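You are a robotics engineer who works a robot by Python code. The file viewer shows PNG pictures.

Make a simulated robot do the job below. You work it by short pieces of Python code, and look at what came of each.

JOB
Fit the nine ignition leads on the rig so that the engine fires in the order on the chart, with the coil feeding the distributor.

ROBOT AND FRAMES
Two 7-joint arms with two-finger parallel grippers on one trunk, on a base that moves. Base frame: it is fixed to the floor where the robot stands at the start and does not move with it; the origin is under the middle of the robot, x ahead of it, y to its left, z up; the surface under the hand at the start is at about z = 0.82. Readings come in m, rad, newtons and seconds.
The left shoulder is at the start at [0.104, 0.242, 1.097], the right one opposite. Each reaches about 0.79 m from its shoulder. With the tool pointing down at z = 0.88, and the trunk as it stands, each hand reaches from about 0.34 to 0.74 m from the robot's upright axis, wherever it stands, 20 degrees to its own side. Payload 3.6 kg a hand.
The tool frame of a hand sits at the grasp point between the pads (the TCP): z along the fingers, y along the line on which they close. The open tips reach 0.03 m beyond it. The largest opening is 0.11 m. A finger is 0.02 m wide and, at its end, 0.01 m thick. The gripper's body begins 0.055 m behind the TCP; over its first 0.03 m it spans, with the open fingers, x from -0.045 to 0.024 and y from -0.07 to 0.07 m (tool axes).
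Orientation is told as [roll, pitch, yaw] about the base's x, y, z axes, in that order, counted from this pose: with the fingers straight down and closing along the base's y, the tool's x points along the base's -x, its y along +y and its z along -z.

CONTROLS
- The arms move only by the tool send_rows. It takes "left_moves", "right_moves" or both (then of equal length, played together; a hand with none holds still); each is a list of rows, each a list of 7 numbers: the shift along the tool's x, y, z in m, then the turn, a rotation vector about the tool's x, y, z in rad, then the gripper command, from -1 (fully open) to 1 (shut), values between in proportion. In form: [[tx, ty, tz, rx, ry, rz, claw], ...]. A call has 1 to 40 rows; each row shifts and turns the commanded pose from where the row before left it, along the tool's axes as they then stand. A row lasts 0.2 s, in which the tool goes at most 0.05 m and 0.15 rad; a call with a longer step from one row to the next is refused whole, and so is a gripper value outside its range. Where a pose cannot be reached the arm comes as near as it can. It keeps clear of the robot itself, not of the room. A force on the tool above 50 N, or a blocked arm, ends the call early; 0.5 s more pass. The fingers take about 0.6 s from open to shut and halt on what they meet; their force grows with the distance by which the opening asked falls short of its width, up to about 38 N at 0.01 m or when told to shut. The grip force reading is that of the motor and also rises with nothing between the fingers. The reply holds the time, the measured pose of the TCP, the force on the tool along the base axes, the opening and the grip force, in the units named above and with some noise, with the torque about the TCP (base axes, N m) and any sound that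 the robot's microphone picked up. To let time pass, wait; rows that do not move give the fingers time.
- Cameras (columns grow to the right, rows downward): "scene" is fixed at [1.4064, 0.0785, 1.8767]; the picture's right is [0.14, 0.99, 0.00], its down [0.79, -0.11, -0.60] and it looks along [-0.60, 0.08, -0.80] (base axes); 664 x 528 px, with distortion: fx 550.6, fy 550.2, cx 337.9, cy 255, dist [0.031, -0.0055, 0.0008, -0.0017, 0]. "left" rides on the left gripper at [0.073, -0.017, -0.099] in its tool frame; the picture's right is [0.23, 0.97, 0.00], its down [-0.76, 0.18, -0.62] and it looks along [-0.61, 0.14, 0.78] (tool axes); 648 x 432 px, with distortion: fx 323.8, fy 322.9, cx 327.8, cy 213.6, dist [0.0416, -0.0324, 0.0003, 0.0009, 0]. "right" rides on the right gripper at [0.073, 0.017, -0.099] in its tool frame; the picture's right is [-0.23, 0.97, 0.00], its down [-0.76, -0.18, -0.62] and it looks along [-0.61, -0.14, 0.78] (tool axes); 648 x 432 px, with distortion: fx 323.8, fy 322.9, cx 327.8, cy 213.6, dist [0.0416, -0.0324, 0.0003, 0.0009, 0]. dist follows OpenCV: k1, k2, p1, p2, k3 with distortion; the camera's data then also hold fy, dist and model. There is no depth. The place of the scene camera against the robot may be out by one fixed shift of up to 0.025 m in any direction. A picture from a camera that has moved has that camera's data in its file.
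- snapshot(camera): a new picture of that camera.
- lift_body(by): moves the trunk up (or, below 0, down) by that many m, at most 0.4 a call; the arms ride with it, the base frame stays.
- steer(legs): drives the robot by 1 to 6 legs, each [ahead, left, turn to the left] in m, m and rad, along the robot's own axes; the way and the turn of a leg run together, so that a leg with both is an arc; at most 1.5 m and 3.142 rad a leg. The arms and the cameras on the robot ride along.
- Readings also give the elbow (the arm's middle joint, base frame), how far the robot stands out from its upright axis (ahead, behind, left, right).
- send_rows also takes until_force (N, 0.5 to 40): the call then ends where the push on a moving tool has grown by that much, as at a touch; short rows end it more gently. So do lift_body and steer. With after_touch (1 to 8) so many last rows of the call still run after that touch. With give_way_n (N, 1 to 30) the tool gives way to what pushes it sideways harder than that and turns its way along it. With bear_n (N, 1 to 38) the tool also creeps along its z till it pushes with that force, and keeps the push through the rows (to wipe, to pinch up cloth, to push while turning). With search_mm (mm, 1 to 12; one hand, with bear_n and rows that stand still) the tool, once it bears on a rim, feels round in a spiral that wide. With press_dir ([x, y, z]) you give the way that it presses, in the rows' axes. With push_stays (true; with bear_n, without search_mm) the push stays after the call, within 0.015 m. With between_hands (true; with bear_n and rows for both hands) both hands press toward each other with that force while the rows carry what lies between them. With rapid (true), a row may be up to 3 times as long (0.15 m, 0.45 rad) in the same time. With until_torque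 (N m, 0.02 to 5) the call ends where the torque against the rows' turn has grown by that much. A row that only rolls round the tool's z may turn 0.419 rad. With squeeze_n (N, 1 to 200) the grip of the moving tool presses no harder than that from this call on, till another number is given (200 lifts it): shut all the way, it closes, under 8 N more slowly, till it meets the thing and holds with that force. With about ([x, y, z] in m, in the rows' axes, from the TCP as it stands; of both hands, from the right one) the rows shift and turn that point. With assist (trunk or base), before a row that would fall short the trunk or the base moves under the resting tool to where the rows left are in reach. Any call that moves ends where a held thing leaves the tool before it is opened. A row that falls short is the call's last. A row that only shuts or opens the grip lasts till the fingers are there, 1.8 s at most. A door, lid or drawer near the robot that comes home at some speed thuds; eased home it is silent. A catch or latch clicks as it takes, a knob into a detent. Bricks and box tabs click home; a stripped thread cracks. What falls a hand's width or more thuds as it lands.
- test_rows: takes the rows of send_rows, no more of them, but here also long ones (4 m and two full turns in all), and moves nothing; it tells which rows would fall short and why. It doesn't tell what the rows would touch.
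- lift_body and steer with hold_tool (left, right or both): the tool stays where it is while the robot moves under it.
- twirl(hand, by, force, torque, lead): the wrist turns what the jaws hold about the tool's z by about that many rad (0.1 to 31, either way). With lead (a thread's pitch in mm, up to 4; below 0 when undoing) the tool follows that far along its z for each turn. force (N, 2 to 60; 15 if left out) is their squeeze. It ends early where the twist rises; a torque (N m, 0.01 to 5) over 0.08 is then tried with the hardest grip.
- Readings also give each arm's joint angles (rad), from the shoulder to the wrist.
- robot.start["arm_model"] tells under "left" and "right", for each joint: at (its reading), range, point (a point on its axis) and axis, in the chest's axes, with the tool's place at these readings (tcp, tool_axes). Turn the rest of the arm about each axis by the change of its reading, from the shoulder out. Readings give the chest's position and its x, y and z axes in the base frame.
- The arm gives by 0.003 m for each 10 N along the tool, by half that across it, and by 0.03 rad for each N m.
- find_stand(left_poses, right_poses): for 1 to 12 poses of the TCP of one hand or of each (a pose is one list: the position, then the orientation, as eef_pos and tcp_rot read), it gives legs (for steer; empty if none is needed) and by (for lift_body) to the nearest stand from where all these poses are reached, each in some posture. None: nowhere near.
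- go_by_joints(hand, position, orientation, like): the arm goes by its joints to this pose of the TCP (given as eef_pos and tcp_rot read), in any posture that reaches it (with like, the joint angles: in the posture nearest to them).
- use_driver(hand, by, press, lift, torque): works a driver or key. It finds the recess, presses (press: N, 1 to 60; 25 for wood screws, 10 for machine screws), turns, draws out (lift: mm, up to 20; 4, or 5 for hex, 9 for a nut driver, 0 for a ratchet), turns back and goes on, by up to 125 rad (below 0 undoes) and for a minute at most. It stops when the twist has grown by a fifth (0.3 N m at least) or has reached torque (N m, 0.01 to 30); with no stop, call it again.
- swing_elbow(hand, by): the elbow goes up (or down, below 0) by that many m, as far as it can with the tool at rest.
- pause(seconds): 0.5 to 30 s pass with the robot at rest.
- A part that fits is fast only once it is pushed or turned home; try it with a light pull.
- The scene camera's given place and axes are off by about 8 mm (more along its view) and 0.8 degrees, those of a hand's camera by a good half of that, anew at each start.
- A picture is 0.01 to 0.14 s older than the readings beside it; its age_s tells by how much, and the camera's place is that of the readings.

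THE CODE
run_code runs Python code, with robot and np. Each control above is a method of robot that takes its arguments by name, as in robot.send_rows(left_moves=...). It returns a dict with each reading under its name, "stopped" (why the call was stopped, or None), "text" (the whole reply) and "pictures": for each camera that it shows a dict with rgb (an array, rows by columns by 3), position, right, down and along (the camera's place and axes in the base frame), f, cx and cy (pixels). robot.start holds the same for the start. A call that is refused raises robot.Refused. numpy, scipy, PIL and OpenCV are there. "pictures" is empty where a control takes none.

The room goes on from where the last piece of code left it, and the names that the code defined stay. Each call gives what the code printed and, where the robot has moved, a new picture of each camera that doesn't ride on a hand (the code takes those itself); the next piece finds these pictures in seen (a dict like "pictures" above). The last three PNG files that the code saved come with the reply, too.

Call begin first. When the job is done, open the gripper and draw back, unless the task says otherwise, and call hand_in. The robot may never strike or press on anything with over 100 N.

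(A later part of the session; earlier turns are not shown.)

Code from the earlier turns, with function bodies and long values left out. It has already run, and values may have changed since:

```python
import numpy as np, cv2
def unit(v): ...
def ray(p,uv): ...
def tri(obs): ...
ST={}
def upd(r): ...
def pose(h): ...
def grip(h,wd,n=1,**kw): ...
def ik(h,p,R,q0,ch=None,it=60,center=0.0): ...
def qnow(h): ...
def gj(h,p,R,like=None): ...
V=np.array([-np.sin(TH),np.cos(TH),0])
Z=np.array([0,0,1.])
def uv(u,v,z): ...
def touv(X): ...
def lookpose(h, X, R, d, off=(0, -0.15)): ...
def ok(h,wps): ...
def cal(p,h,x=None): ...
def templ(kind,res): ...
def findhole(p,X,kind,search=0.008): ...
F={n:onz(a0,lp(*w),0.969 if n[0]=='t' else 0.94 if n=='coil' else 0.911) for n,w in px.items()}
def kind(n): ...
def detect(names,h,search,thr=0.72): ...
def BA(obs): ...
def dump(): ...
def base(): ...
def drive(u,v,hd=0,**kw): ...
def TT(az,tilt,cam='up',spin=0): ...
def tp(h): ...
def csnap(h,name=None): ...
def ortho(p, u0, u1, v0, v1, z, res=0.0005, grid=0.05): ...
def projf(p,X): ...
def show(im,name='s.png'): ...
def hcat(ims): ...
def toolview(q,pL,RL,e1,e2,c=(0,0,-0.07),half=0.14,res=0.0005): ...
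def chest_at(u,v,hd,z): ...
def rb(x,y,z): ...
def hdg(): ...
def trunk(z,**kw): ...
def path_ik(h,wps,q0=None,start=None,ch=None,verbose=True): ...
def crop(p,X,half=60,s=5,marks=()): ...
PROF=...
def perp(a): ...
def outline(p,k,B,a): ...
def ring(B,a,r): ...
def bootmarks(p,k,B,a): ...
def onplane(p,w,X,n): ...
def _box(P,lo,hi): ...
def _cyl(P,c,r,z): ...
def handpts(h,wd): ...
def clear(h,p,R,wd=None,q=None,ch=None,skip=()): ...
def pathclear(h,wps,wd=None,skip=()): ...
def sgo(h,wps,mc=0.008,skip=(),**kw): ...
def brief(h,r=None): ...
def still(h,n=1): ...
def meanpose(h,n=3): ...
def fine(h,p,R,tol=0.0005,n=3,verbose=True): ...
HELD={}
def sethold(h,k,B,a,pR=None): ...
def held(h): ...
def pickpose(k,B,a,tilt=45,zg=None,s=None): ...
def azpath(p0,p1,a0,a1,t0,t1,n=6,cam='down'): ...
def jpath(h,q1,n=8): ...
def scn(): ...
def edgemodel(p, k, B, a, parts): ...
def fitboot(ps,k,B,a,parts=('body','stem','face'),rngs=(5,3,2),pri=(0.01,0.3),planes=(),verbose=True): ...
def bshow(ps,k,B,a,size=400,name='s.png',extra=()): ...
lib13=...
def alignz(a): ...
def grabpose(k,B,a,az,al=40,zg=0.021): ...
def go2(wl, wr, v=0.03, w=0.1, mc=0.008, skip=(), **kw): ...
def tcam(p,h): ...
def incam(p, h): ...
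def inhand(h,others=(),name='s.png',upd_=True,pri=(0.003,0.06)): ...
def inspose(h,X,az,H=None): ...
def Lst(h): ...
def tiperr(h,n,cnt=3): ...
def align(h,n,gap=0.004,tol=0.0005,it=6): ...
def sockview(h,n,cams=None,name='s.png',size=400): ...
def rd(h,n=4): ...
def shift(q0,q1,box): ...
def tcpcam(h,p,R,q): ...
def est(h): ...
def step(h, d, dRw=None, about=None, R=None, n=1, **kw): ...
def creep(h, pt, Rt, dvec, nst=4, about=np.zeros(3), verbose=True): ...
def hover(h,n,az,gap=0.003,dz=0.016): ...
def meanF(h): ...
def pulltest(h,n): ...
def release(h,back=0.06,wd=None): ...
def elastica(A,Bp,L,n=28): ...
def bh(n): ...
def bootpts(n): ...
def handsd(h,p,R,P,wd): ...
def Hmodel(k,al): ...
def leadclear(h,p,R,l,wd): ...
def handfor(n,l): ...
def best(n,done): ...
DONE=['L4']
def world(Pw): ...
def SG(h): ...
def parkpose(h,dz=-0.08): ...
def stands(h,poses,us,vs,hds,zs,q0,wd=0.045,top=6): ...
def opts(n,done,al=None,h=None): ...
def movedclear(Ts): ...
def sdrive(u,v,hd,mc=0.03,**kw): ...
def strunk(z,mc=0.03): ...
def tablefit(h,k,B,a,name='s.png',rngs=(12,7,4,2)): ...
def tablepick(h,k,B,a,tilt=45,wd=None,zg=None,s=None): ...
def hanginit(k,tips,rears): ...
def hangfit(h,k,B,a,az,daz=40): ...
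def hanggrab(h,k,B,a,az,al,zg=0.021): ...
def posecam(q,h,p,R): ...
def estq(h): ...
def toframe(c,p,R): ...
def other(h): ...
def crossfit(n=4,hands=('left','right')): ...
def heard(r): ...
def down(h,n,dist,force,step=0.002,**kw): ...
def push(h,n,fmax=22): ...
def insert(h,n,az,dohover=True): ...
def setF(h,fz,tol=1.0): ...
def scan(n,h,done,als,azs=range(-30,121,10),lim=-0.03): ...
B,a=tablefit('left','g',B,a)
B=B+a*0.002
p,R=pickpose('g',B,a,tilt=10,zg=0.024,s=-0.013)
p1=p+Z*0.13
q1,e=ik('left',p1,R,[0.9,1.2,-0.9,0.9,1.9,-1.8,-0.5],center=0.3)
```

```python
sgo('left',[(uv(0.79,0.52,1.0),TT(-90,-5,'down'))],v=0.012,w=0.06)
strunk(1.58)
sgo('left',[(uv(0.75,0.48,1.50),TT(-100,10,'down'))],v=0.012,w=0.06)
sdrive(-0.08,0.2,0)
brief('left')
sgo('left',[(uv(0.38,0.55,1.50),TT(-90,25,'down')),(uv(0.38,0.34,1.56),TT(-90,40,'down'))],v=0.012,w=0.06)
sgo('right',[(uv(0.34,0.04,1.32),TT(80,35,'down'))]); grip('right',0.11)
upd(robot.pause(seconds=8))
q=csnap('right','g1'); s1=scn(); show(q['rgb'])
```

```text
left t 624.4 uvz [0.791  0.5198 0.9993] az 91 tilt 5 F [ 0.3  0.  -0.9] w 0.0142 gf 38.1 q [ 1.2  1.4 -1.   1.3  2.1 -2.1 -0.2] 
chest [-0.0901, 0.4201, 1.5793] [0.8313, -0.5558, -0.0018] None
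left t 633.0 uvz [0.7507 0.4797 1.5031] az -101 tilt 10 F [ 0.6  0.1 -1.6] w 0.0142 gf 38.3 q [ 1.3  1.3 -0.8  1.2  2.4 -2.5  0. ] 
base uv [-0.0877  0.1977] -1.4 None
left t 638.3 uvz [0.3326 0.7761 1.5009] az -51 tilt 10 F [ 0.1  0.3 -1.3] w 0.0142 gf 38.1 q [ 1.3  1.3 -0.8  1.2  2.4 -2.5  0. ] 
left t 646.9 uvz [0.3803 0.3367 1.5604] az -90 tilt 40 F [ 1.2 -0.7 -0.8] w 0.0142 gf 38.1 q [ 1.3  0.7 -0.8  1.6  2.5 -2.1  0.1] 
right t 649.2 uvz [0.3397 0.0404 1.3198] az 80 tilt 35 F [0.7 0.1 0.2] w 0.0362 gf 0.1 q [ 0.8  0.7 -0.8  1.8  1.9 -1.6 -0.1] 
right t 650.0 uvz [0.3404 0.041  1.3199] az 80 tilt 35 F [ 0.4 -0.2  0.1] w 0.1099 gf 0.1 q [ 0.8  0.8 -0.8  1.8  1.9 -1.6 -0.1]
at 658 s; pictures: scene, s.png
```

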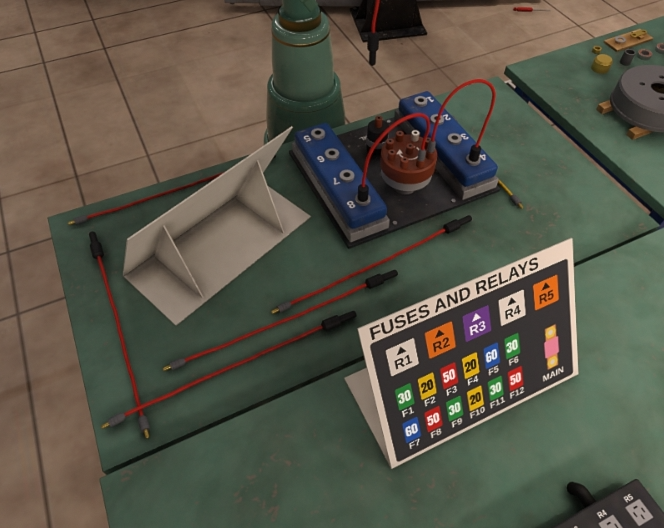

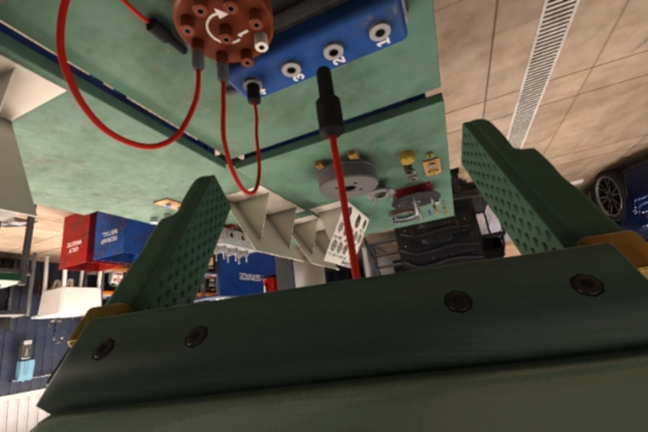

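```python
lib13=lib13.replace("else 0.005)","else 0.007)"); open('lib13.py','w').write(lib13); exec(lib13)
B,a=hanginit('b',[(q,(323,68)),(s1,(372,65))],[(q,(332,137)),(s1,(374,33))])
B,a,im=hangfit('right','b',B,a,80)
im2=hanggrab('right','b',B,a,85,42)
show(hcat([im,im2]))
def leanpose(h,X,az,lean): return inspose_l(h,X,az,lean)
def inspose_l(h,X,az,lean):
    H=HELD[h]; al=np.degrees(np.arctan2(H['a'][0],H['a'][2])); R=TT(az,al-lean,'down'); return X-R@H['B'],R
wl=[inspose_l('left',uv(0.38,0.36,1.42),-90,25),inspose_l('left',uv(0.40,0.27,1.22),-90,10)]
wr=[inspose_l('right',uv(0.36,0.12,1.32),80,3),inspose_l('right',uv(0.34,0.10,1.50),70,8)]
for h,w in(('left',wl),('right',wr)): print(pathclear(h,w),ok(h,w)); path_ik(h,w)
```

```text
tip [0.3801 0.1946 1.1118] [0.8, 0.3] rear [0.3817 0.1941 1.1932] [0.3, 0.1] len 0.0814
fit b [0.3809 0.1933 1.1538] [-0.0098  0.0019 -1.    ] med res 0.22 n 82 / 84
fit b [0.3801 0.1954 1.1539] [ 0.0006  0.0228 -0.9997] med res 0.25 n 83 / 84
right t 663.2 uvz [0.3383 0.1282 1.232 ] az 60 tilt 36 F [ 0.3 -0.6  0.3] w 0.0604 gf 0.2 q [ 0.5  0.5 -0.9  1.8  1.2 -1.4  0.2] 
creep: last correction mm [0.2 0.  0. ] total [-0.3  0.   1.9]
right t 668.9 uvz [0.3798 0.1803 1.1895] az 85 tilt 43 F [ 0.5  0.7 -0.7] w 0.0223 gf 37.9 q [ 0.7  0.3 -0.9  1.3  1.6 -1.3 -0.6] 
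in hand [0.0137 0.0013 0.0359] [ 0.6677 -0.0025  0.7444] alpha 41.9
right in hand B [0.0147 0.0003 0.0321] dB mm [ 1.   0.3 -3.7] a [ 0.6966 -0.0011  0.7175] alpha 44.2 tip [0.0439 0.0003 0.0623]
(0.1336, 'L4') (True, 'every row is in reach')
   [ 0.84  0.74 -0.52  1.64  2.38 -1.78 -0.35] m 0.45 e 0.0000 elbow [0.14 0.64 1.44]
   [ 0.53  0.29 -0.36  1.13  2.13 -1.64 -1.01] m 0.45 e 0.0000 elbow [0.12 0.52 1.33]
(0.1187, 'chart') (True, 'every row is in reach')
   [ 0.89  0.6  -0.88  1.8   1.85 -1.56 -0.05] m 0.72 e 0.0000 elbow [ 0.14 -0.21  1.42]
   [ 1.42  0.69 -0.99  1.91  2.21 -1.78  0.51] m 0.59 e 0.0000 elbow [ 0.18 -0.23  1.56]
at 669 s; pictures: scene, s.png
```

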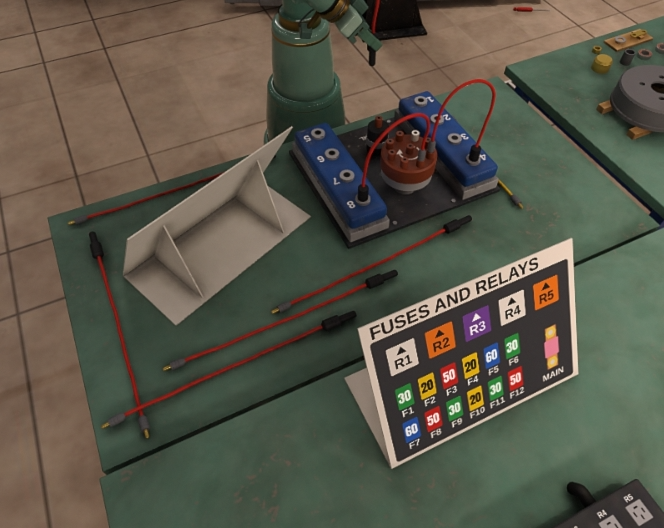

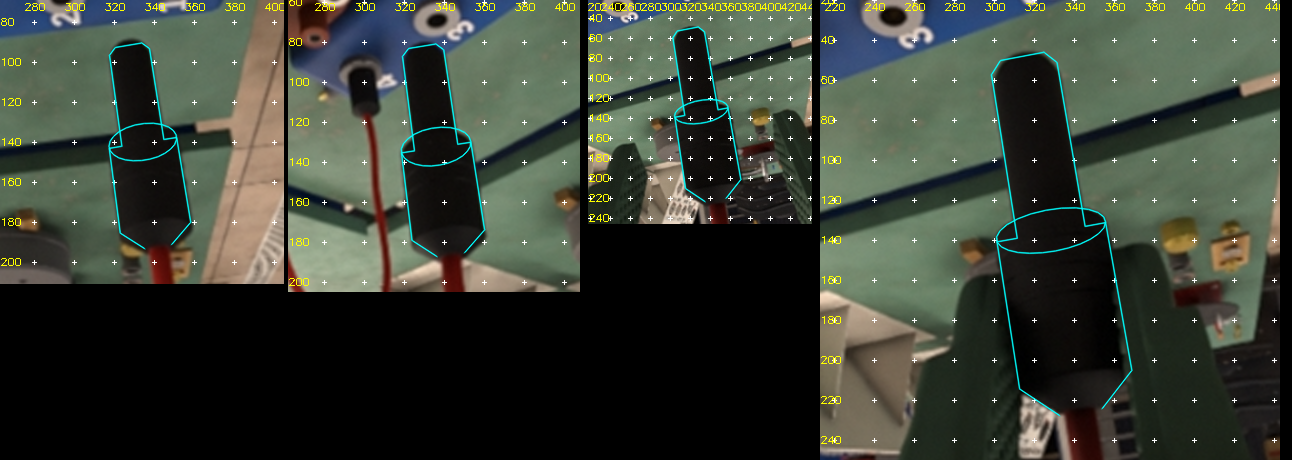

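```python
go2(wl,wr,v=0.012,w=0.05)
grip('left',0.03,2); grip('left',0.11,2); HELD.pop('left')
sgo('left',[(pose('left')[0]+uv(-0.02,0.10,0.02),None)],v=0.015)
sgo('right',[inspose_l('right',uv(0.27,0.12,1.51),45,8)],v=0.008,w=0.04)
R=TT(-45,35,'down'); X=uv(0.39,0.24,1.21)
sgo('left',[(lookpose('left',X,R,0.28,(0,-0.25)),R)],v=0.02)
upd(robot.pause(seconds=10))
q=csnap('left','g1'); s1=scn(); show(q['rgb'])
```

```text
left t 676.3 uvz [0.4027 0.2902 1.2418] az -90 tilt 70 F [ 0.5 -0.6 -0.2] w 0.0142 gf 38.4 q [ 0.5  0.3 -0.4  1.1  2.1 -1.6 -1. ] 
right t 676.3 uvz [0.3367 0.091  1.5383] az 70 tilt 34 F [ 0.3  0.1 -1.3] w 0.0222 gf 37.7 q [ 1.4  0.7 -0.9  1.9  2.2 -1.8  0.5] 
left t 677.1 uvz [0.402  0.2915 1.2417] az -90 tilt 70 F [ 0.2  0.4 -0.3] w 0.0304 gf 0.0 q [ 0.5  0.3 -0.4  1.1  2.1 -1.6 -1. ] 
left t 678.1 uvz [0.402  0.2911 1.2419] az -90 tilt 70 F [0.3 1.  0. ] w 0.1099 gf 0.0 q [ 0.5  0.3 -0.4  1.1  2.1 -1.6 -1. ] 
left t 680.1 uvz [0.3808 0.3896 1.2626] az -90 tilt 70 F [-0.1 -0.2 -0.6] w 0.1099 gf 0.0 q [ 0.5  0.5 -0.3  1.2  2.4 -1.8 -1. ] 
right t 683.0 uvz [0.2641 0.1155 1.5473] az 45 tilt 34 F [-0.2 -0.9 -1. ] w 0.0222 gf 37.6 q [ 1.6  0.7 -1.1  2.3  2.1 -1.8  1.4] 
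left t 685.4 uvz [0.2972 0.3212 1.3132] az -44 tilt 35 F [ 0.7 -0.1 -0.3] w 0.1099 gf 0.1 q [ 0.4  0.6 -0.6  2.3  1.3 -1.8  0.8]
at 695 s; pictures: scene, s.png
```

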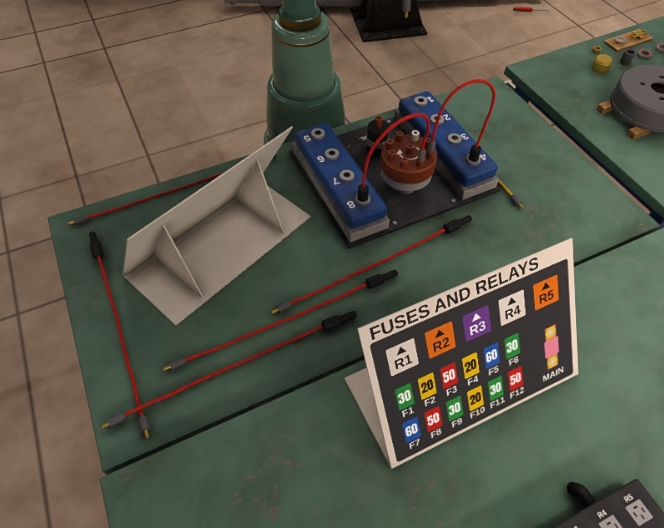

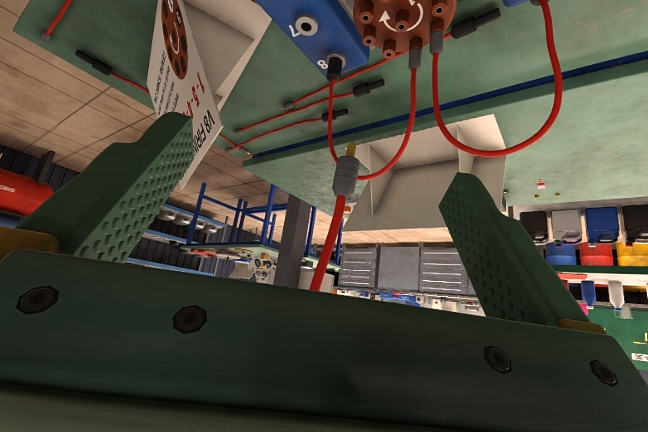

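```python
lib27=r'''
def hang1(k,q,tip,rear,a0=-Z):
    # one view: the boot hangs about straight down, and its length gives the distance
    L=PROF[k][5][0]-PROF[k][0][0]; o,d1=ray(q,tip); _,d2=ray(q,rear); n=unit(np.cross(d1,d2)); a=unit(a0-n*(a0@n))
    t=np.linalg.lstsq(np.array([d1,-d2]).T,a*L,rcond=None)[0]; T_=o+d1*t[0]
    return fitboot([q],k,T_-a*PROF[k][5][0],a,rngs=(4,2),pri=(0.02,0.05))
def hangfit(h,k,B,a,azs,first=(),d=0.23):
    ps=list(first)
    for z in azs:
        R=TT(z,35,'down'); p=lookpose(h,B,R,d,(0,-0.25))
        sgo(h,[(p,R)],v=0.03,quiet=True); upd(robot.pause(seconds=0.6)); ps.append(estq(h)[2])
        if len(ps)>1: B,a=fitboot(ps,k,B,a,rngs=(10,7,4,2),pri=(0.02,0.2))
    return B,a,bshow(ps,k,B,a,size=280,name=None)
'''
open('lib27.py','w').write(lib27); exec(lib27)
B,a=hang1('g',q,(352,142),(342,197))
print(touv(tri([(q,(352,142)),(s1,(405,17))])[0]),touv(B+0.016*a))
B,a,im=hangfit('left','g',B,a,[-25,0],first=[q]); show(im)
```

```text
fit g [0.3938 0.2623 1.2379] [-0.0053  0.0916 -0.9958] med res 0.18 n 37 / 38
[0.3954 0.2616 1.2213] [0.3938 0.2638 1.222 ]
fit g [0.3956 0.2611 1.2365] [-0.0128  0.0809 -0.9966] med res 0.25 n 73 / 76
fit g [0.3929 0.2626 1.2386] [ 0.0325  0.0538 -0.998 ] med res 0.36 n 108 / 114
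at 699 s; pictures: scene, s.png
```

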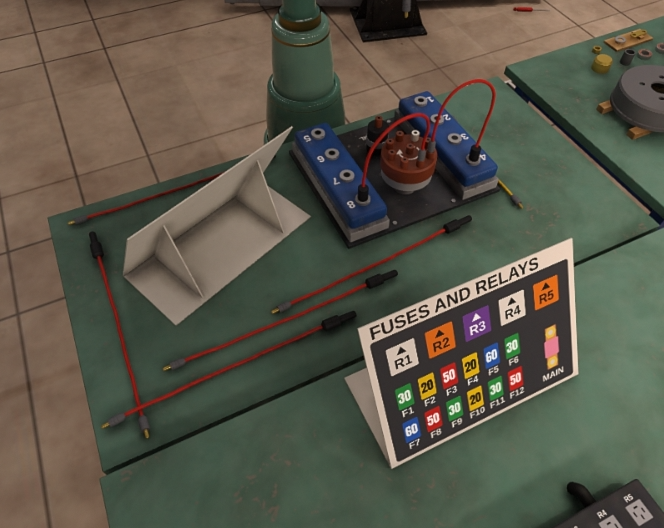

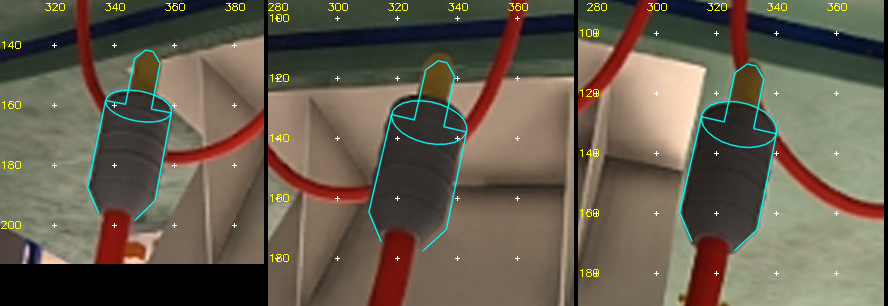

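```python
im2=hanggrab('left','g',B,a,0,50)
go2([inspose('left',uv(0.40,0.30,1.24),-25),inspose('left',uv(0.40,0.31,1.24),-45)],[inspose('right',uv(0.34,0.13,1.40),45),inspose('right',uv(0.39,0.16,1.24),45)],v=0.012,w=0.05)
show(hcat([im2,crossfit()]))
```

```text
left t 700.0 uvz [0.316  0.2585 1.3168] az -0 tilt 35 F [ 0.4 -0.4  0.3] w 0.0496 gf 0.1 q [ 0.4  0.1 -0.8  2.1  0.9 -2.5  1.7] 
creep: last correction mm [-0.2  0.1 -0.2] total [-0.   0.6  1.5]
left t 705.7 uvz [0.3766 0.2611 1.267 ] az 2 tilt 52 F [-0.2 -0.4  0.1] w 0.0146 gf 38.1 q [ 0.6  0.3 -1.1  1.9  0.4 -1.8  1.7] 
in hand [0.013  0.0004 0.0306] [ 0.7662 -0.0009  0.6426] alpha 50.0
left in hand B [ 0.0133 -0.      0.0312] dB mm [ 0.3 -0.   0.6] a [ 0.7696 -0.0056  0.6385] alpha 50.3 tip [ 0.0257 -0.0001  0.0414]
left t 711.9 uvz [0.3907 0.3216 1.2693] az -45 tilt 50 F [-0.3  0.2  0.2] w 0.0146 gf 37.8 q [ 0.9  0.9 -1.3  1.9  0.9 -0.7  0.6] 
right t 711.9 uvz [0.3804 0.1512 1.2764] az 45 tilt 42 F [ 0.1 -0.3  0.3] w 0.0222 gf 37.9 q [ 0.8  0.5 -1.2  1.8  1.  -1.2  0.7] 
left tip moved mm [-0.6 -0.   2.4] sd [0.3 0.1 0.4] alpha 50.0 -> 49.3 B [0.0125 0.0002 0.0329]
right tip moved mm [ 0.8  0.1 -2.7] sd [0.6 0.1 0.7] alpha 41.9 -> 43.0 B [0.0139 0.0001 0.0337]
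at 714 s; pictures: scene, s.png
```

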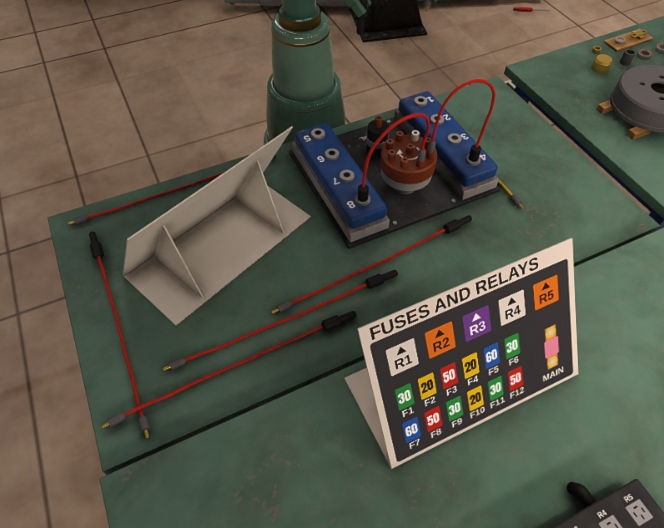

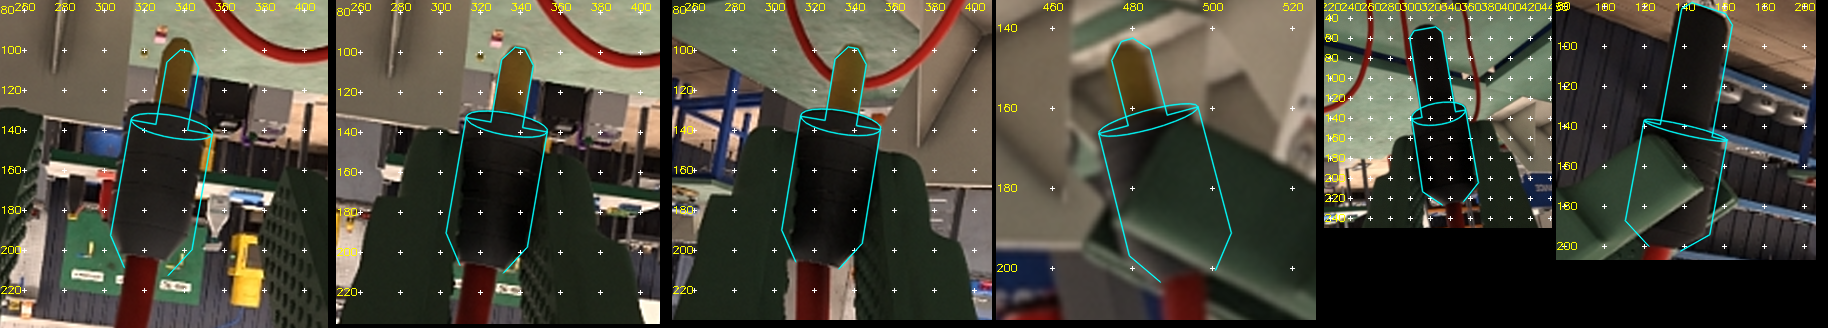

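```python
trunk(1.34,hold_tool='both')
drive(-0.05,0.23,0,hold_tool='both')
wl=[inspose('left',uv(0.43,0.28,1.17),-35),inspose('left',uv(0.46,0.24,1.07),-30)]
wr=[inspose('right',uv(0.40,0.11,1.14),35),inspose('right',F['w6']+Z*0.075,28)]
for h,w in(('left',wl),('right',wr)): print(pathclear(h,w),ok(h,w))
go2(wl,wr,v=0.012,w=0.05)
s=insert('right','w6',28)
```

```text
chest [-0.1282, 0.1699, 1.3415] [0.9609, 0.2733, -0.0452] None
base uv [-0.0512  0.2305] -0.4 None
(0.0791, 'L4') (True, 'every row is in reach')
(0.0598, 'chart') (True, 'every row is in reach')
left t 725.6 uvz [0.4448 0.2469 1.1015] az -29 tilt 49 F [ 0.7 -0.4 -0.6] w 0.0146 gf 38.1 q [ 1.2  0.5 -1.4  1.9  0.8 -1.3  1.4] 
right t 725.6 uvz [0.4016 0.0698 1.0227] az 28 tilt 43 F [-0.5 -0.2 -0.3] w 0.0221 gf 37.9 q [ 0.7  0.9 -1.1  2.1  0.8 -1.1  1. ] 
right t 726.3 uvz [0.4026 0.0694 1.0103] az 28 tilt 43 F [ 0.2 -0.3 -0.2] w 0.0221 gf 37.9 q [ 0.7  0.9 -1.1  2.1  0.8 -1.1  1. ] 
creep: last correction mm [-0.3  0.3  0.1] total [-1.2  0.3 -0.9]
   [-0.1  1.2 36.3] F [-1.2  1.   0.8] stop
   [ 0.7  0.1 29.2] F [-1.1  1.4  0.4] 
   [-0.3  1.5 21.3] F [-0.8  0.   3.2] 
   [-0.8  0.7 16.4] F [-1.6 -1.1 13.2] 
   [-0.7  0.6  8.3] F [-1.2 -0.5 14.2] 
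   [-0.9  0.6  4.7] F [-2.4 -1.1 15.6] 
   [0.  0.7 3.8] F [-0.8 -0.1 19.5] 
['heard: snap']
SNAP w6
pull test w6 F -5.7 rise mm -0.3 face mm 2.0 back to [ 2.1 -1.8  1.6]
at 757 s; pictures: scene, ins_w6.png
```

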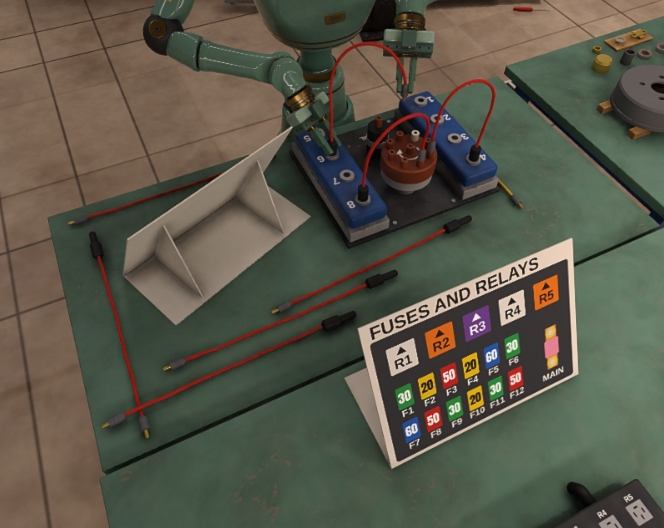

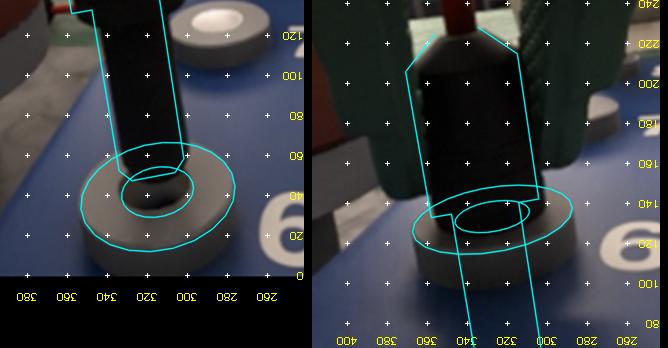

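```python
for n in F:
    if n[0]=='w': F[n][2]=0.915
release('right')
sgo('right',[(uv(0.32,0.0,1.10),TT(35,40,'down')),(uv(0.30,-0.12,1.24),TT(60,35,'down'))],v=0.02)
for az in (-10,-5,0,20):
    p,R=inspose('left',F['t4'],az); w=[inspose('left',uv(0.52,0.205,1.03),az),(p+Z*0.03,R),(p,R)]
    print(az,pathclear('left',w,wd=0.024,skip=('t4',)),ok('left',w))
sgo('left',[inspose('left',uv(0.52,0.205,1.03),-8)],v=0.012,w=0.05)
s=insert('left','t4',-8)
```

```text
right t 758.4 uvz [0.4009 0.0718 0.9505] az 28 tilt 43 F [ 0.3 -0.2  0. ] w 0.0363 gf 0.1 q [ 0.6  0.8 -1.1  1.9  0.6 -1.   1. ] 
right t 761.8 uvz [0.3471 0.0425 0.992 ] az 28 tilt 43 F [-0.5 -0.5 -0.9] w 0.0363 gf 0.1 q [ 0.5  1.  -1.1  2.2  0.6 -1.   1.1] 
right t 765.4 uvz [ 0.3027 -0.1192  1.2406] az 60 tilt 35 F [ 0.4 -0.1  0.6] w 0.0363 gf 0.1 q [ 0.9  1.7 -0.8  2.1  2.4 -1.3 -0.2] 
-10 (0.0074, 'boot_t3') (True, 'every row is in reach')
-5 (0.0067, 'boot_t3') (True, 'every row is in reach')
0 (0.0056, 'boot_t3') (True, 'every row is in reach')
20 (0.0061, 'boot_t3') (True, 'every row is in reach')
left t 767.5 uvz [0.5026 0.2075 1.0617] az -7 tilt 49 F [ 0.1 -0.  -0.7] w 0.0146 gf 37.6 q [ 1.1  0.2 -1.4  1.5  0.7 -1.5  1.7] 
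left t 768.8 uvz [0.5428 0.1987 1.0354] az -8 tilt 49 F [-0.   0.9  0. ] w 0.0146 gf 37.7 q [ 1.1  0.1 -1.4  1.3  0.6 -1.3  1.6] 
creep: last correction mm [-0.1  0.1 -0.1] total [0.1 2.  0.7]
   [-0.3 -0.8 11.8] F [-0.1  0.3 -0.9] stop
   [-0.2 -0.8 11.8] F [-1.2  0.5  4.3] 
   [-0.6  1.2  6.5] F [-1.3  0.9  2.9] 
   [0.5 0.7 4.9] F [-0.6 -0.8  7.5] 
   [-0.6  0.5  2.4] F [0.2 0.9 9.8]  heard: snap
SNAP t4
pull test t4 F -5.5 rise mm -0.0 face mm 1.2 back to [-0.5 -3.4  0.9]
at 788 s; pictures: scene, ins_t4.png
```

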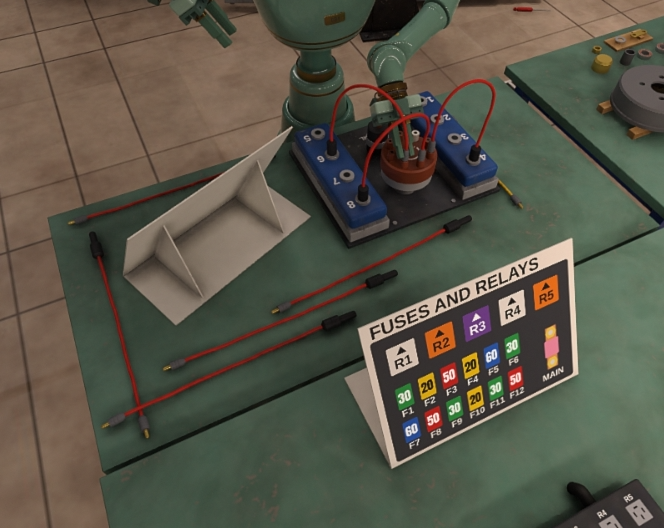

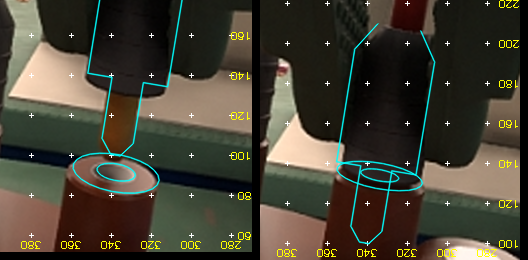

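```python
release('left'); DONE.append('L6')
sgo('left',[(uv(0.42,0.27,1.12),TT(-20,45,'down')),(uv(0.34,0.45,1.26),TT(-55,35,'down'))],v=0.02,mc=0.0)
grip('left',0.11); im0=csnap('left')['rgb'][::-1,::-1]
sdrive(-0.12,-0.2,0)
B=uv(0.282,-0.561,0.8285); a=unit(uv(0,-1,0))
p,R=pickpose('g',B,a)
sgo('right',[(uv(0.32,-0.52,1.1),TT(90,0,'down'))])
strunk(1.25)
wps=[(p+Z*0.10-a*0.02,R)]
path_ik('right',wps); sgo('right',wps); grip('right',0.05,2)
B,a=tablefit('right','g',B,a); show(im0,'s2.png')
```

```text
left t 788.9 uvz [0.5424 0.2033 1.0015] az -8 tilt 49 F [-0.5  0.1 -0.6] w 0.0258 gf 0.0 q [ 1.1  0.1 -1.5  1.2  0.6 -1.2  1.6] 
left t 792.3 uvz [0.4819 0.2088 1.0423] az -8 tilt 49 F [-0.3 -0.  -0.3] w 0.0258 gf 0.1 q [ 1.   0.2 -1.4  1.6  0.6 -1.6  1.7] 
left t 796.7 uvz [0.3382 0.4487 1.2616] az -55 tilt 35 F [-1.1 -0.3 -0.2] w 0.0258 gf 0.1 q [ 1.4  1.2 -1.   2.3  2.1 -1.5  0.5] 
left t 797.7 uvz [0.3381 0.4492 1.2619] az -55 tilt 35 F [ 0.4  0.2 -0.2] w 0.11 gf 0.1 q [ 1.4  1.2 -1.   2.3  2.1 -1.5  0.5] 
base uv [-0.12   -0.1997] -0.2 None
right t 803.1 uvz [ 0.3215 -0.5197  1.0988] az -0 tilt 0 F [ 0.5 -0.1 -0.7] w 0.0363 gf 0.0 q [ 1.   1.  -1.   1.8  2.  -2.2 -0.1] 
chest [-0.0217, -0.215, 1.2471] [0.9504, 0.2951, -0.0979] None
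   [ 1.61  0.68 -2.04  1.93  2.06 -2.41  0.68] m 0.45 e 0.0000 elbow [ 0.19 -0.62  1.22]
right t 806.6 uvz [ 0.2839 -0.509   0.9476] az -90 tilt 45 F [-0.4 -0.2  0.1] w 0.0363 gf 0.2 q [ 1.5  0.7 -1.9  1.9  2.1 -2.5  0.7] 
right t 807.5 uvz [ 0.2829 -0.5097  0.9486] az -90 tilt 45 F [-0.3 -0.1 -0.1] w 0.0502 gf 0.1 q [ 1.5  0.7 -1.9  1.9  2.1 -2.5  0.7] 
fit g [ 0.2895 -0.5586  0.8284] [ 0.036  -0.9993  0.0035] med res 0.25 n 38 / 38
at 808 s; pictures: scene, s.png, s2.png
```

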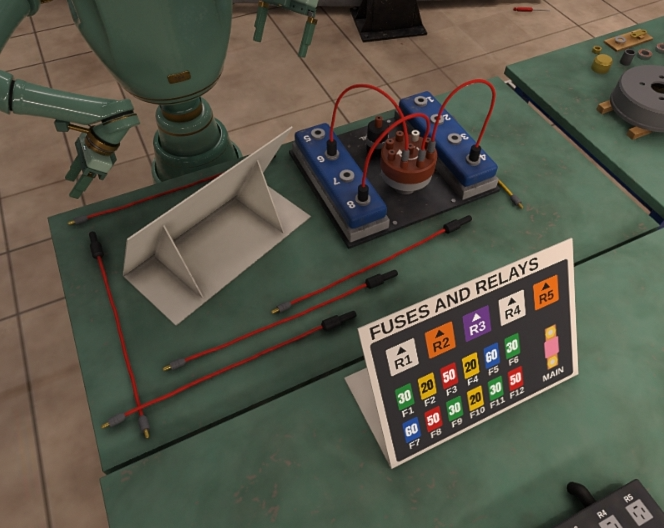

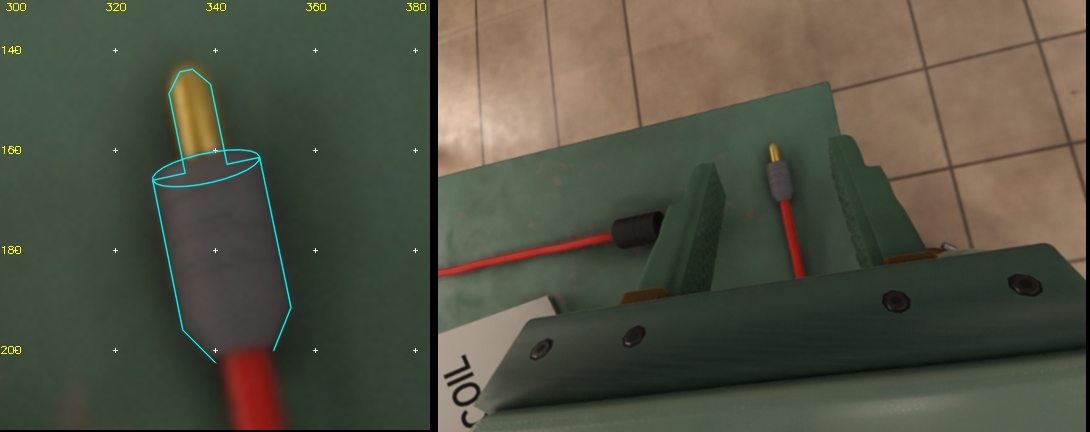

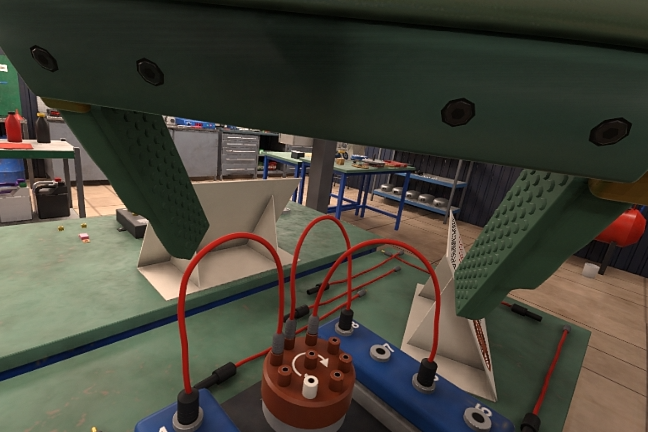

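```python
_=tablepick('right','g',B,a)
sgo('right',[(uv(0.29,-0.50,1.0),TT(90,-30,'down')),(uv(0.30,-0.42,1.12),TT(90,0,'down'))],v=0.012,w=0.06)
strunk(1.58)
sgo('right',[(uv(0.32,-0.36,1.53),TT(90,30,'down'))],v=0.012,w=0.06)
sdrive(-0.10,0.23,0)
sgo('right',[(uv(0.34,0.10,1.55),TT(80,35,'down'))],v=0.01,w=0.05)
R=TT(-80,35,'down'); X=uv(0.36,0.245,1.17)
sgo('left',[(lookpose('left',X,R,0.32,(0,-0.25)),R)],v=0.02)
upd(robot.pause(seconds=8))
q=csnap('left','g1'); s1=scn(); show(q['rgb'],'s2.png')
```

```text
right t 808.4 uvz [ 0.2822 -0.5102  0.9474] az -90 tilt 45 F [-0.1 -0.5 -0.1] w 0.0363 gf 0.1 q [ 1.5  0.7 -1.9  1.9  2.1 -2.5  0.7] 
right t 809.7 uvz [ 0.2889 -0.5254  0.8849] az -88 tilt 45 F [ 0.3  0.1 -0.9] w 0.0363 gf 0.0 q [ 1.3  0.7 -1.9  1.8  1.8 -2.3  0.5] 
fit g [ 0.2894 -0.5589  0.8284] [ 0.0207 -0.9998  0.0033] med res 0.22 n 38 / 38
creep: last correction mm [-0.2 -0.   0.1] total [-0.4 -2.  -0.9]
right t 813.9 uvz [ 0.2884 -0.528   0.8479] az -89 tilt 45 F [-0.2 -0.4  1.7] w 0.0363 gf 0.0 q [ 1.3  0.7 -1.9  1.7  1.7 -2.3  0.5] stopped in row 7 (right hand): the force on the tool changed by as much as was asked; the commanded pose now lies on the row's line, as far along as the tool got
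off plan mm [ 0.7 -0.7 -0.6]
right t 815.3 uvz [ 0.2889 -0.5284  0.8489] az -89 tilt 45 F [0.3 1.  0. ] w 0.0146 gf 37.5 q [ 1.3  0.7 -1.9  1.7  1.6 -2.3  0.4] 
in hand [0.0073 0.0008 0.0355] [0.707  0.0008 0.7073] alpha 45.0
right t 817.3 uvz [ 0.2888 -0.5291  0.8893] az -89 tilt 45 F [0.9 0.6 0. ] w 0.0146 gf 38.3 q [ 1.4  0.7 -1.9  1.8  1.8 -2.3  0.5] 
right in hand B [ 0.0061 -0.0004  0.0401] dB mm [-1.2 -0.4  4.6] a [0.7166 0.0646 0.6945] alpha 45.9 tip [0.0176 0.0007 0.0512]
right t 822.4 uvz [ 0.3004 -0.4205  1.1211] az -71 tilt 0 F [ 0.   0.  -0.4] w 0.0146 gf 37.9 q [ 1.7  0.9 -1.5  2.   2.4 -2.1  0.3] 
chest [-0.0546, -0.2248, 1.5789] [0.955, 0.2966, -0.0019] None
right t 829.4 uvz [ 0.3223 -0.3591  1.5321] az 90 tilt 30 F [-0.3 -0.1 -0.8] w 0.0146 gf 38.5 q [ 1.7  0.8 -1.4  1.7  2.5 -1.7 -0.1] 
base uv [-0.0994  0.2449] 0.0 None
right t 834.9 uvz [0.3399 0.0987 1.5482] az 80 tilt 35 F [ 0.3 -0.6 -1. ] w 0.0146 gf 37.8 q [ 1.7  0.9 -1.3  1.8  2.4 -1.6  0. ] 
left t 837.8 uvz [0.3235 0.3964 1.2917] az -80 tilt 35 F [ 0.  -0.6  0.1] w 0.11 gf 0.0 q [ 0.8  0.9 -1.1  1.9  1.8 -1.3 -0.2]
at 846 s; pictures: scene, s.png, s2.png
```

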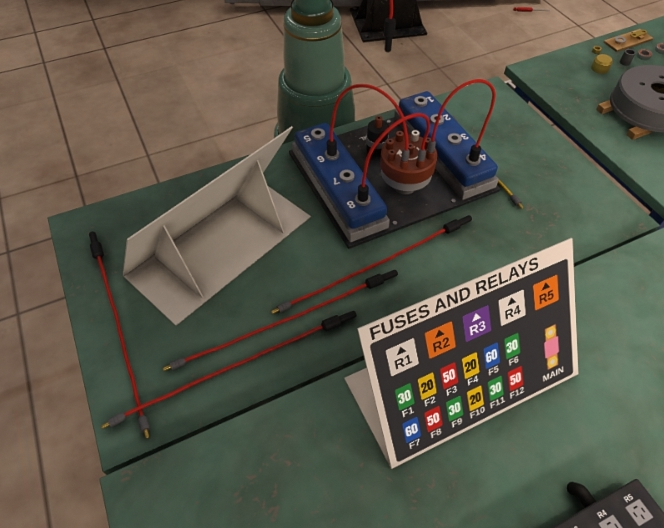

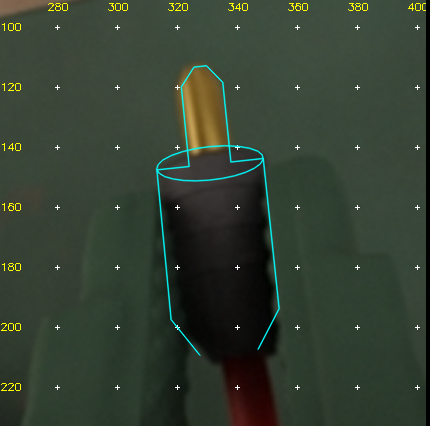

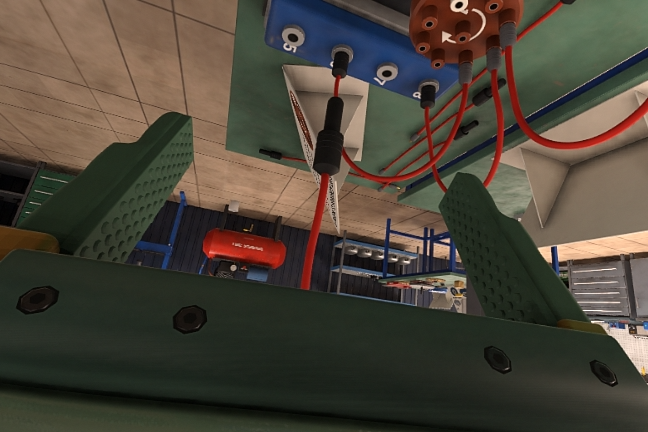

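```python
B,a=hang1('b',q,(336,97),(325,175))
print(touv(tri([(q,(336,97)),(s1,(388,52))])[0]),touv(B+0.042*a))
B,a,im=hangfit('left','b',B,a,[-55,-110],first=[q])
im2=hanggrab('left','b',B,a,-108,42)
go2([inspose('left',uv(0.36,0.30,1.22),-75),inspose('left',uv(0.36,0.32,1.25),-45)],[inspose('right',uv(0.35,0.11,1.39),65),inspose('right',uv(0.36,0.17,1.25),45)],v=0.012,w=0.05)
show(hcat([im,crossfit()]))
scan('t5','right',DONE,[45],lim=0); scan('w3','left',DONE,[42],lim=0)
```

```text
fit b [0.3624 0.2491 1.1731] [-0.0035  0.0032 -1.    ] med res 0.20 n 42 / 42
[0.365  0.2427 1.1248] [0.3622 0.2492 1.1311]
fit b [0.364  0.2435 1.1692] [-0.0143  0.02   -0.9997] med res 0.28 n 84 / 84
fit b [0.3651 0.2418 1.1679] [-0.0017  0.0155 -0.9999] med res 0.49 n 125 / 126
left t 851.6 uvz [0.3865 0.3229 1.2494] az -110 tilt 35 F [-0.3 -0.4  0.2] w 0.0603 gf 0.1 q [ 1.   0.4 -1.1  1.1  2.1 -1.6 -0.9] 
creep: last correction mm [-0.5 -0.3 -0.5] total [ 0.5  0.2 -2. ]
left t 856.3 uvz [0.3706 0.2543 1.203 ] az -108 tilt 41 F [ 0.6  0.  -0.4] w 0.0219 gf 37.7 q [ 0.9  0.2 -1.1  1.   2.  -1.5 -1. ] 
in hand [ 0.0139 -0.0011  0.0352] [0.6722 0.0012 0.7403] alpha 42.2
left in hand B [ 0.0145 -0.0004  0.0315] dB mm [ 0.6 -0.4 -3.7] a [ 0.6764 -0.0116  0.7365] alpha 42.6 tip [ 0.0429 -0.0009  0.0624]
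left t 861.8 uvz [0.351  0.3271 1.2851] az -45 tilt 43 F [ 0.4  0.2 -0.4] w 0.0219 gf 38.4 q [ 0.7  0.7 -1.1  2.   1.1 -1.2  0.7] 
right t 861.8 uvz [0.3425 0.1562 1.282 ] az 45 tilt 45 F [ 1.  -0.7 -0.4] w 0.0146 gf 37.9 q [ 1.   0.8 -1.4  2.   0.9 -1.   0.9] 
left tip moved mm [-1.8 -0.2  0.1] sd [0.5 0.1 0.6] alpha 42.2 -> 40.7 B [0.0129 0.0003 0.0345]
right tip moved mm [0.3 0.5 0.8] sd [0.2 0.1 0.6] alpha 45.0 -> 48.6 B [0.0069 0.0002 0.0371]
t5 right ['L6'] -30/45:[boot_t44] -20/45:[boot_t46] -10/45:[boot_t49] 0/45:
w3 left ['L6'] 30/42: 20/42: 10/42: 0/42: -10/42: -20/42: -30/42: -40/42: -50/42: -60/42: -70/42: -80/42: -90/42: -100/42: -110/42:L4+6
at 865 s; pictures: scene, s.png
```

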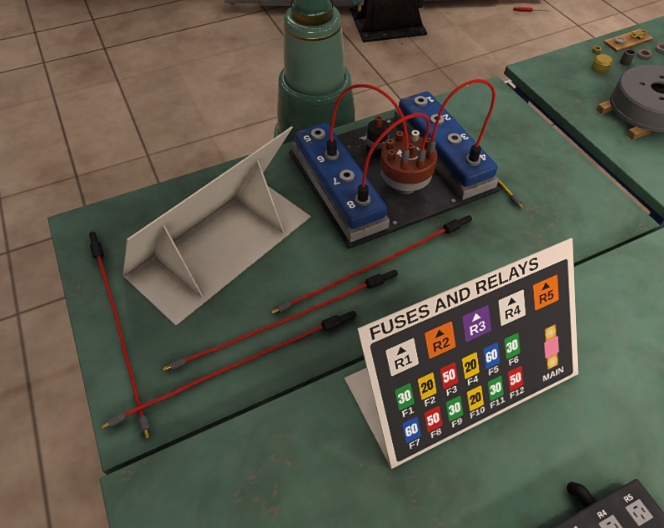

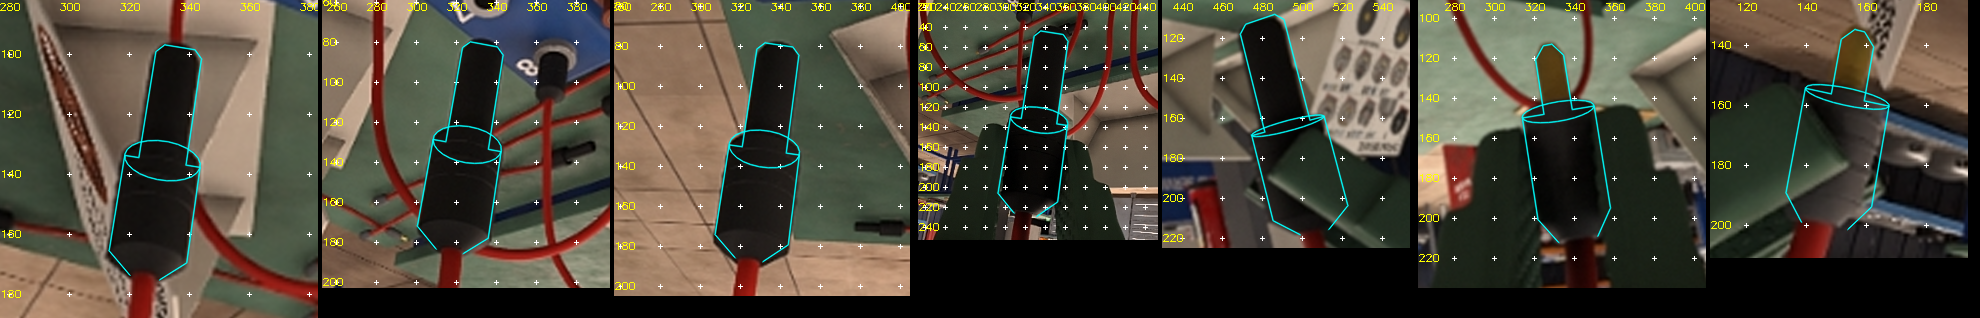

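```python
trunk(1.32,hold_tool='both')
drive(-0.04,0.25,0,hold_tool='both')
wl=[inspose('left',uv(0.40,0.40,1.15),-35),inspose('left',uv(0.47,0.40,1.04),-30)]
wr=[inspose('right',uv(0.39,0.22,1.13),5),inspose('right',uv(0.49,0.195,1.025),-8)]
for h,w in(('left',wl),('right',wr)): print(pathclear(h,w),ok(h,w))
go2(wl,wr,v=0.012,w=0.05)
s=insert('right','t5',-8)
```

```text
chest [-0.1503, 0.2101, 1.3203] [0.9527, 0.299, -0.0552] None
base uv [-0.0432  0.2483] -0.2 None
(0.0849, 'L4') (True, 'every row is in reach')
(0.0352, 'L6') (True, 'every row is in reach')
left t 877.1 uvz [0.46   0.4067 1.0736] az -30 tilt 41 F [-0.2  0.8  0.1] w 0.022 gf 38.3 q [ 0.9  0.8 -1.   2.   1.1 -1.3  0.9] 
right t 877.1 uvz [0.4664 0.1971 1.0544] az -9 tilt 48 F [-0.5 -0.2 -0.3] w 0.0146 gf 38.3 q [ 1.4  0.3 -1.8  1.8  1.1 -1.8  2.4] 
right t 878.3 uvz [0.5029 0.1881 1.0342] az -9 tilt 49 F [ 0.3 -0.1  0.2] w 0.0146 gf 38.1 q [ 1.4  0.3 -1.8  1.7  1.  -1.7  2.3] 
creep: last correction mm [-0.2 -0.3 -0.1] total [-1.4 -1.9 -0.3]
   [ 0.6  0.4 11.2] F [ 0.8  2.7 -1.1] stop
   [ 0.8 -0.1  8.3] F [-0.1  1.7  3.7] 
   [ 0.2 -0.   7.5] F [-2.1 -0.8  6.4] 
   [0.5 1.  5.7] F [-2.5  1.  12.1] 
   [0.1 0.4 5. ] F [-0.4 -0.3 18.2] 
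   [-0.3  1.2  2.5] F [ 0.9  0.  19.8] 
   [ 0.5 -1.3 -0. ] F [-1.1 -0.4 24.9] 
   [ 0.6 -1.4  0.1] F [-0.9 -0.1  3.9] stop
   [ 0.6 -1.5  0.1] F [ 2.   1.  12.4] 
   [ 0.5 -1.4 -0. ] F [-0.7 -1.9 20. ] 
   [ 0.6 -1.4 -0. ] F [-2.3  0.5 28.2] 
   [ 0.7 -1.4 -0. ] F [-0.3 -1.   3.2] stop
   [0.1 0.7 0.5] F [ 0.1 -1.5 10.8] 
   [0.1 0.6 0.4] F [ 0.3 -1.1 19.5] 
   [ 0.1  0.9 -0.9] F [-0.5 -1.1 28.9] 
NOT SEATED t5
at 913 s; pictures: scene, ins_t5.png
```

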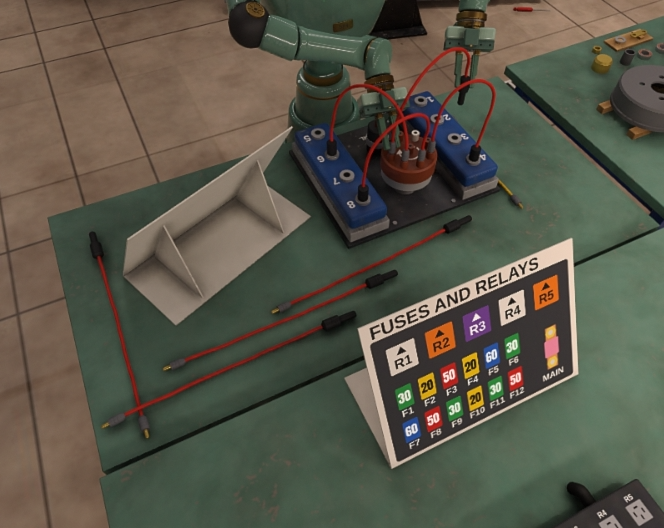

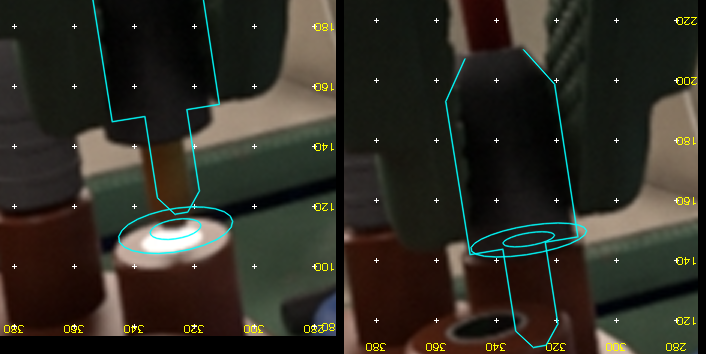

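```python
SND=[]
def upd(r):
    for k,v in r.items():
        if k not in('pictures',): ST[k]=v
    for l in r.get('text','').split('\n'):
        if l.startswith('heard'): SND.append((r.get('time_s'),l)); print('   >>',l,r.get('time_s'))
    return r
lib28=r'''
def push(h,n,fmax=29):
    L=Lst(h); n0=len(SND); sn=lambda: any('snap' in s[1] for s in SND[n0:])
    for i in range(14):
        f=meanF(h); lat=f*[1,1,0]; z=held(h)[0][2]-F[n][2]
        if sn(): return True
        if f[2]>fmax or (z>L-0.003 and f[2]>7) or (z<0.0005 and f[2]>24): print('force limit',touv(f),z); return False
        if np.linalg.norm(lat)>1.3: step(h,np.clip(lat*0.0003,-0.0012,0.0012))
        if sn(): return True
        r,e=down(h,n,0.003 if z>L-0.004 else 0.009 if z>0.012 else 0.004,float(np.clip(32-f[2],8,28)) if z<L-0.004 else 5)
        if sn(): return True
        if e[2]<-0.004: return False
    return False
'''
open('lib28.py','w').write(lib28); exec(lib28)
print(touv(setF('right',2.0)))
pulltest('right','t5')
q=csnap('right'); q2=csnap('left')
mk=lambda q:[ring(F[n],Z,0.009) for n in('t5','t4')]
show(hcat([crop(q,F['t5']+Z*0.012+V*-0.003,70,4)[::-1,::-1],crop(q2,F['t5']+Z*0.012,40,7)[::-1,::-1]]))
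```

```text
[ 2.0268 -1.8927  2.4   ]
pull test t5 F -4.2 rise mm -0.0 face mm 1.0 back to [1.4 2.1 1.5]
at 933 s; pictures: scene, s.png
```

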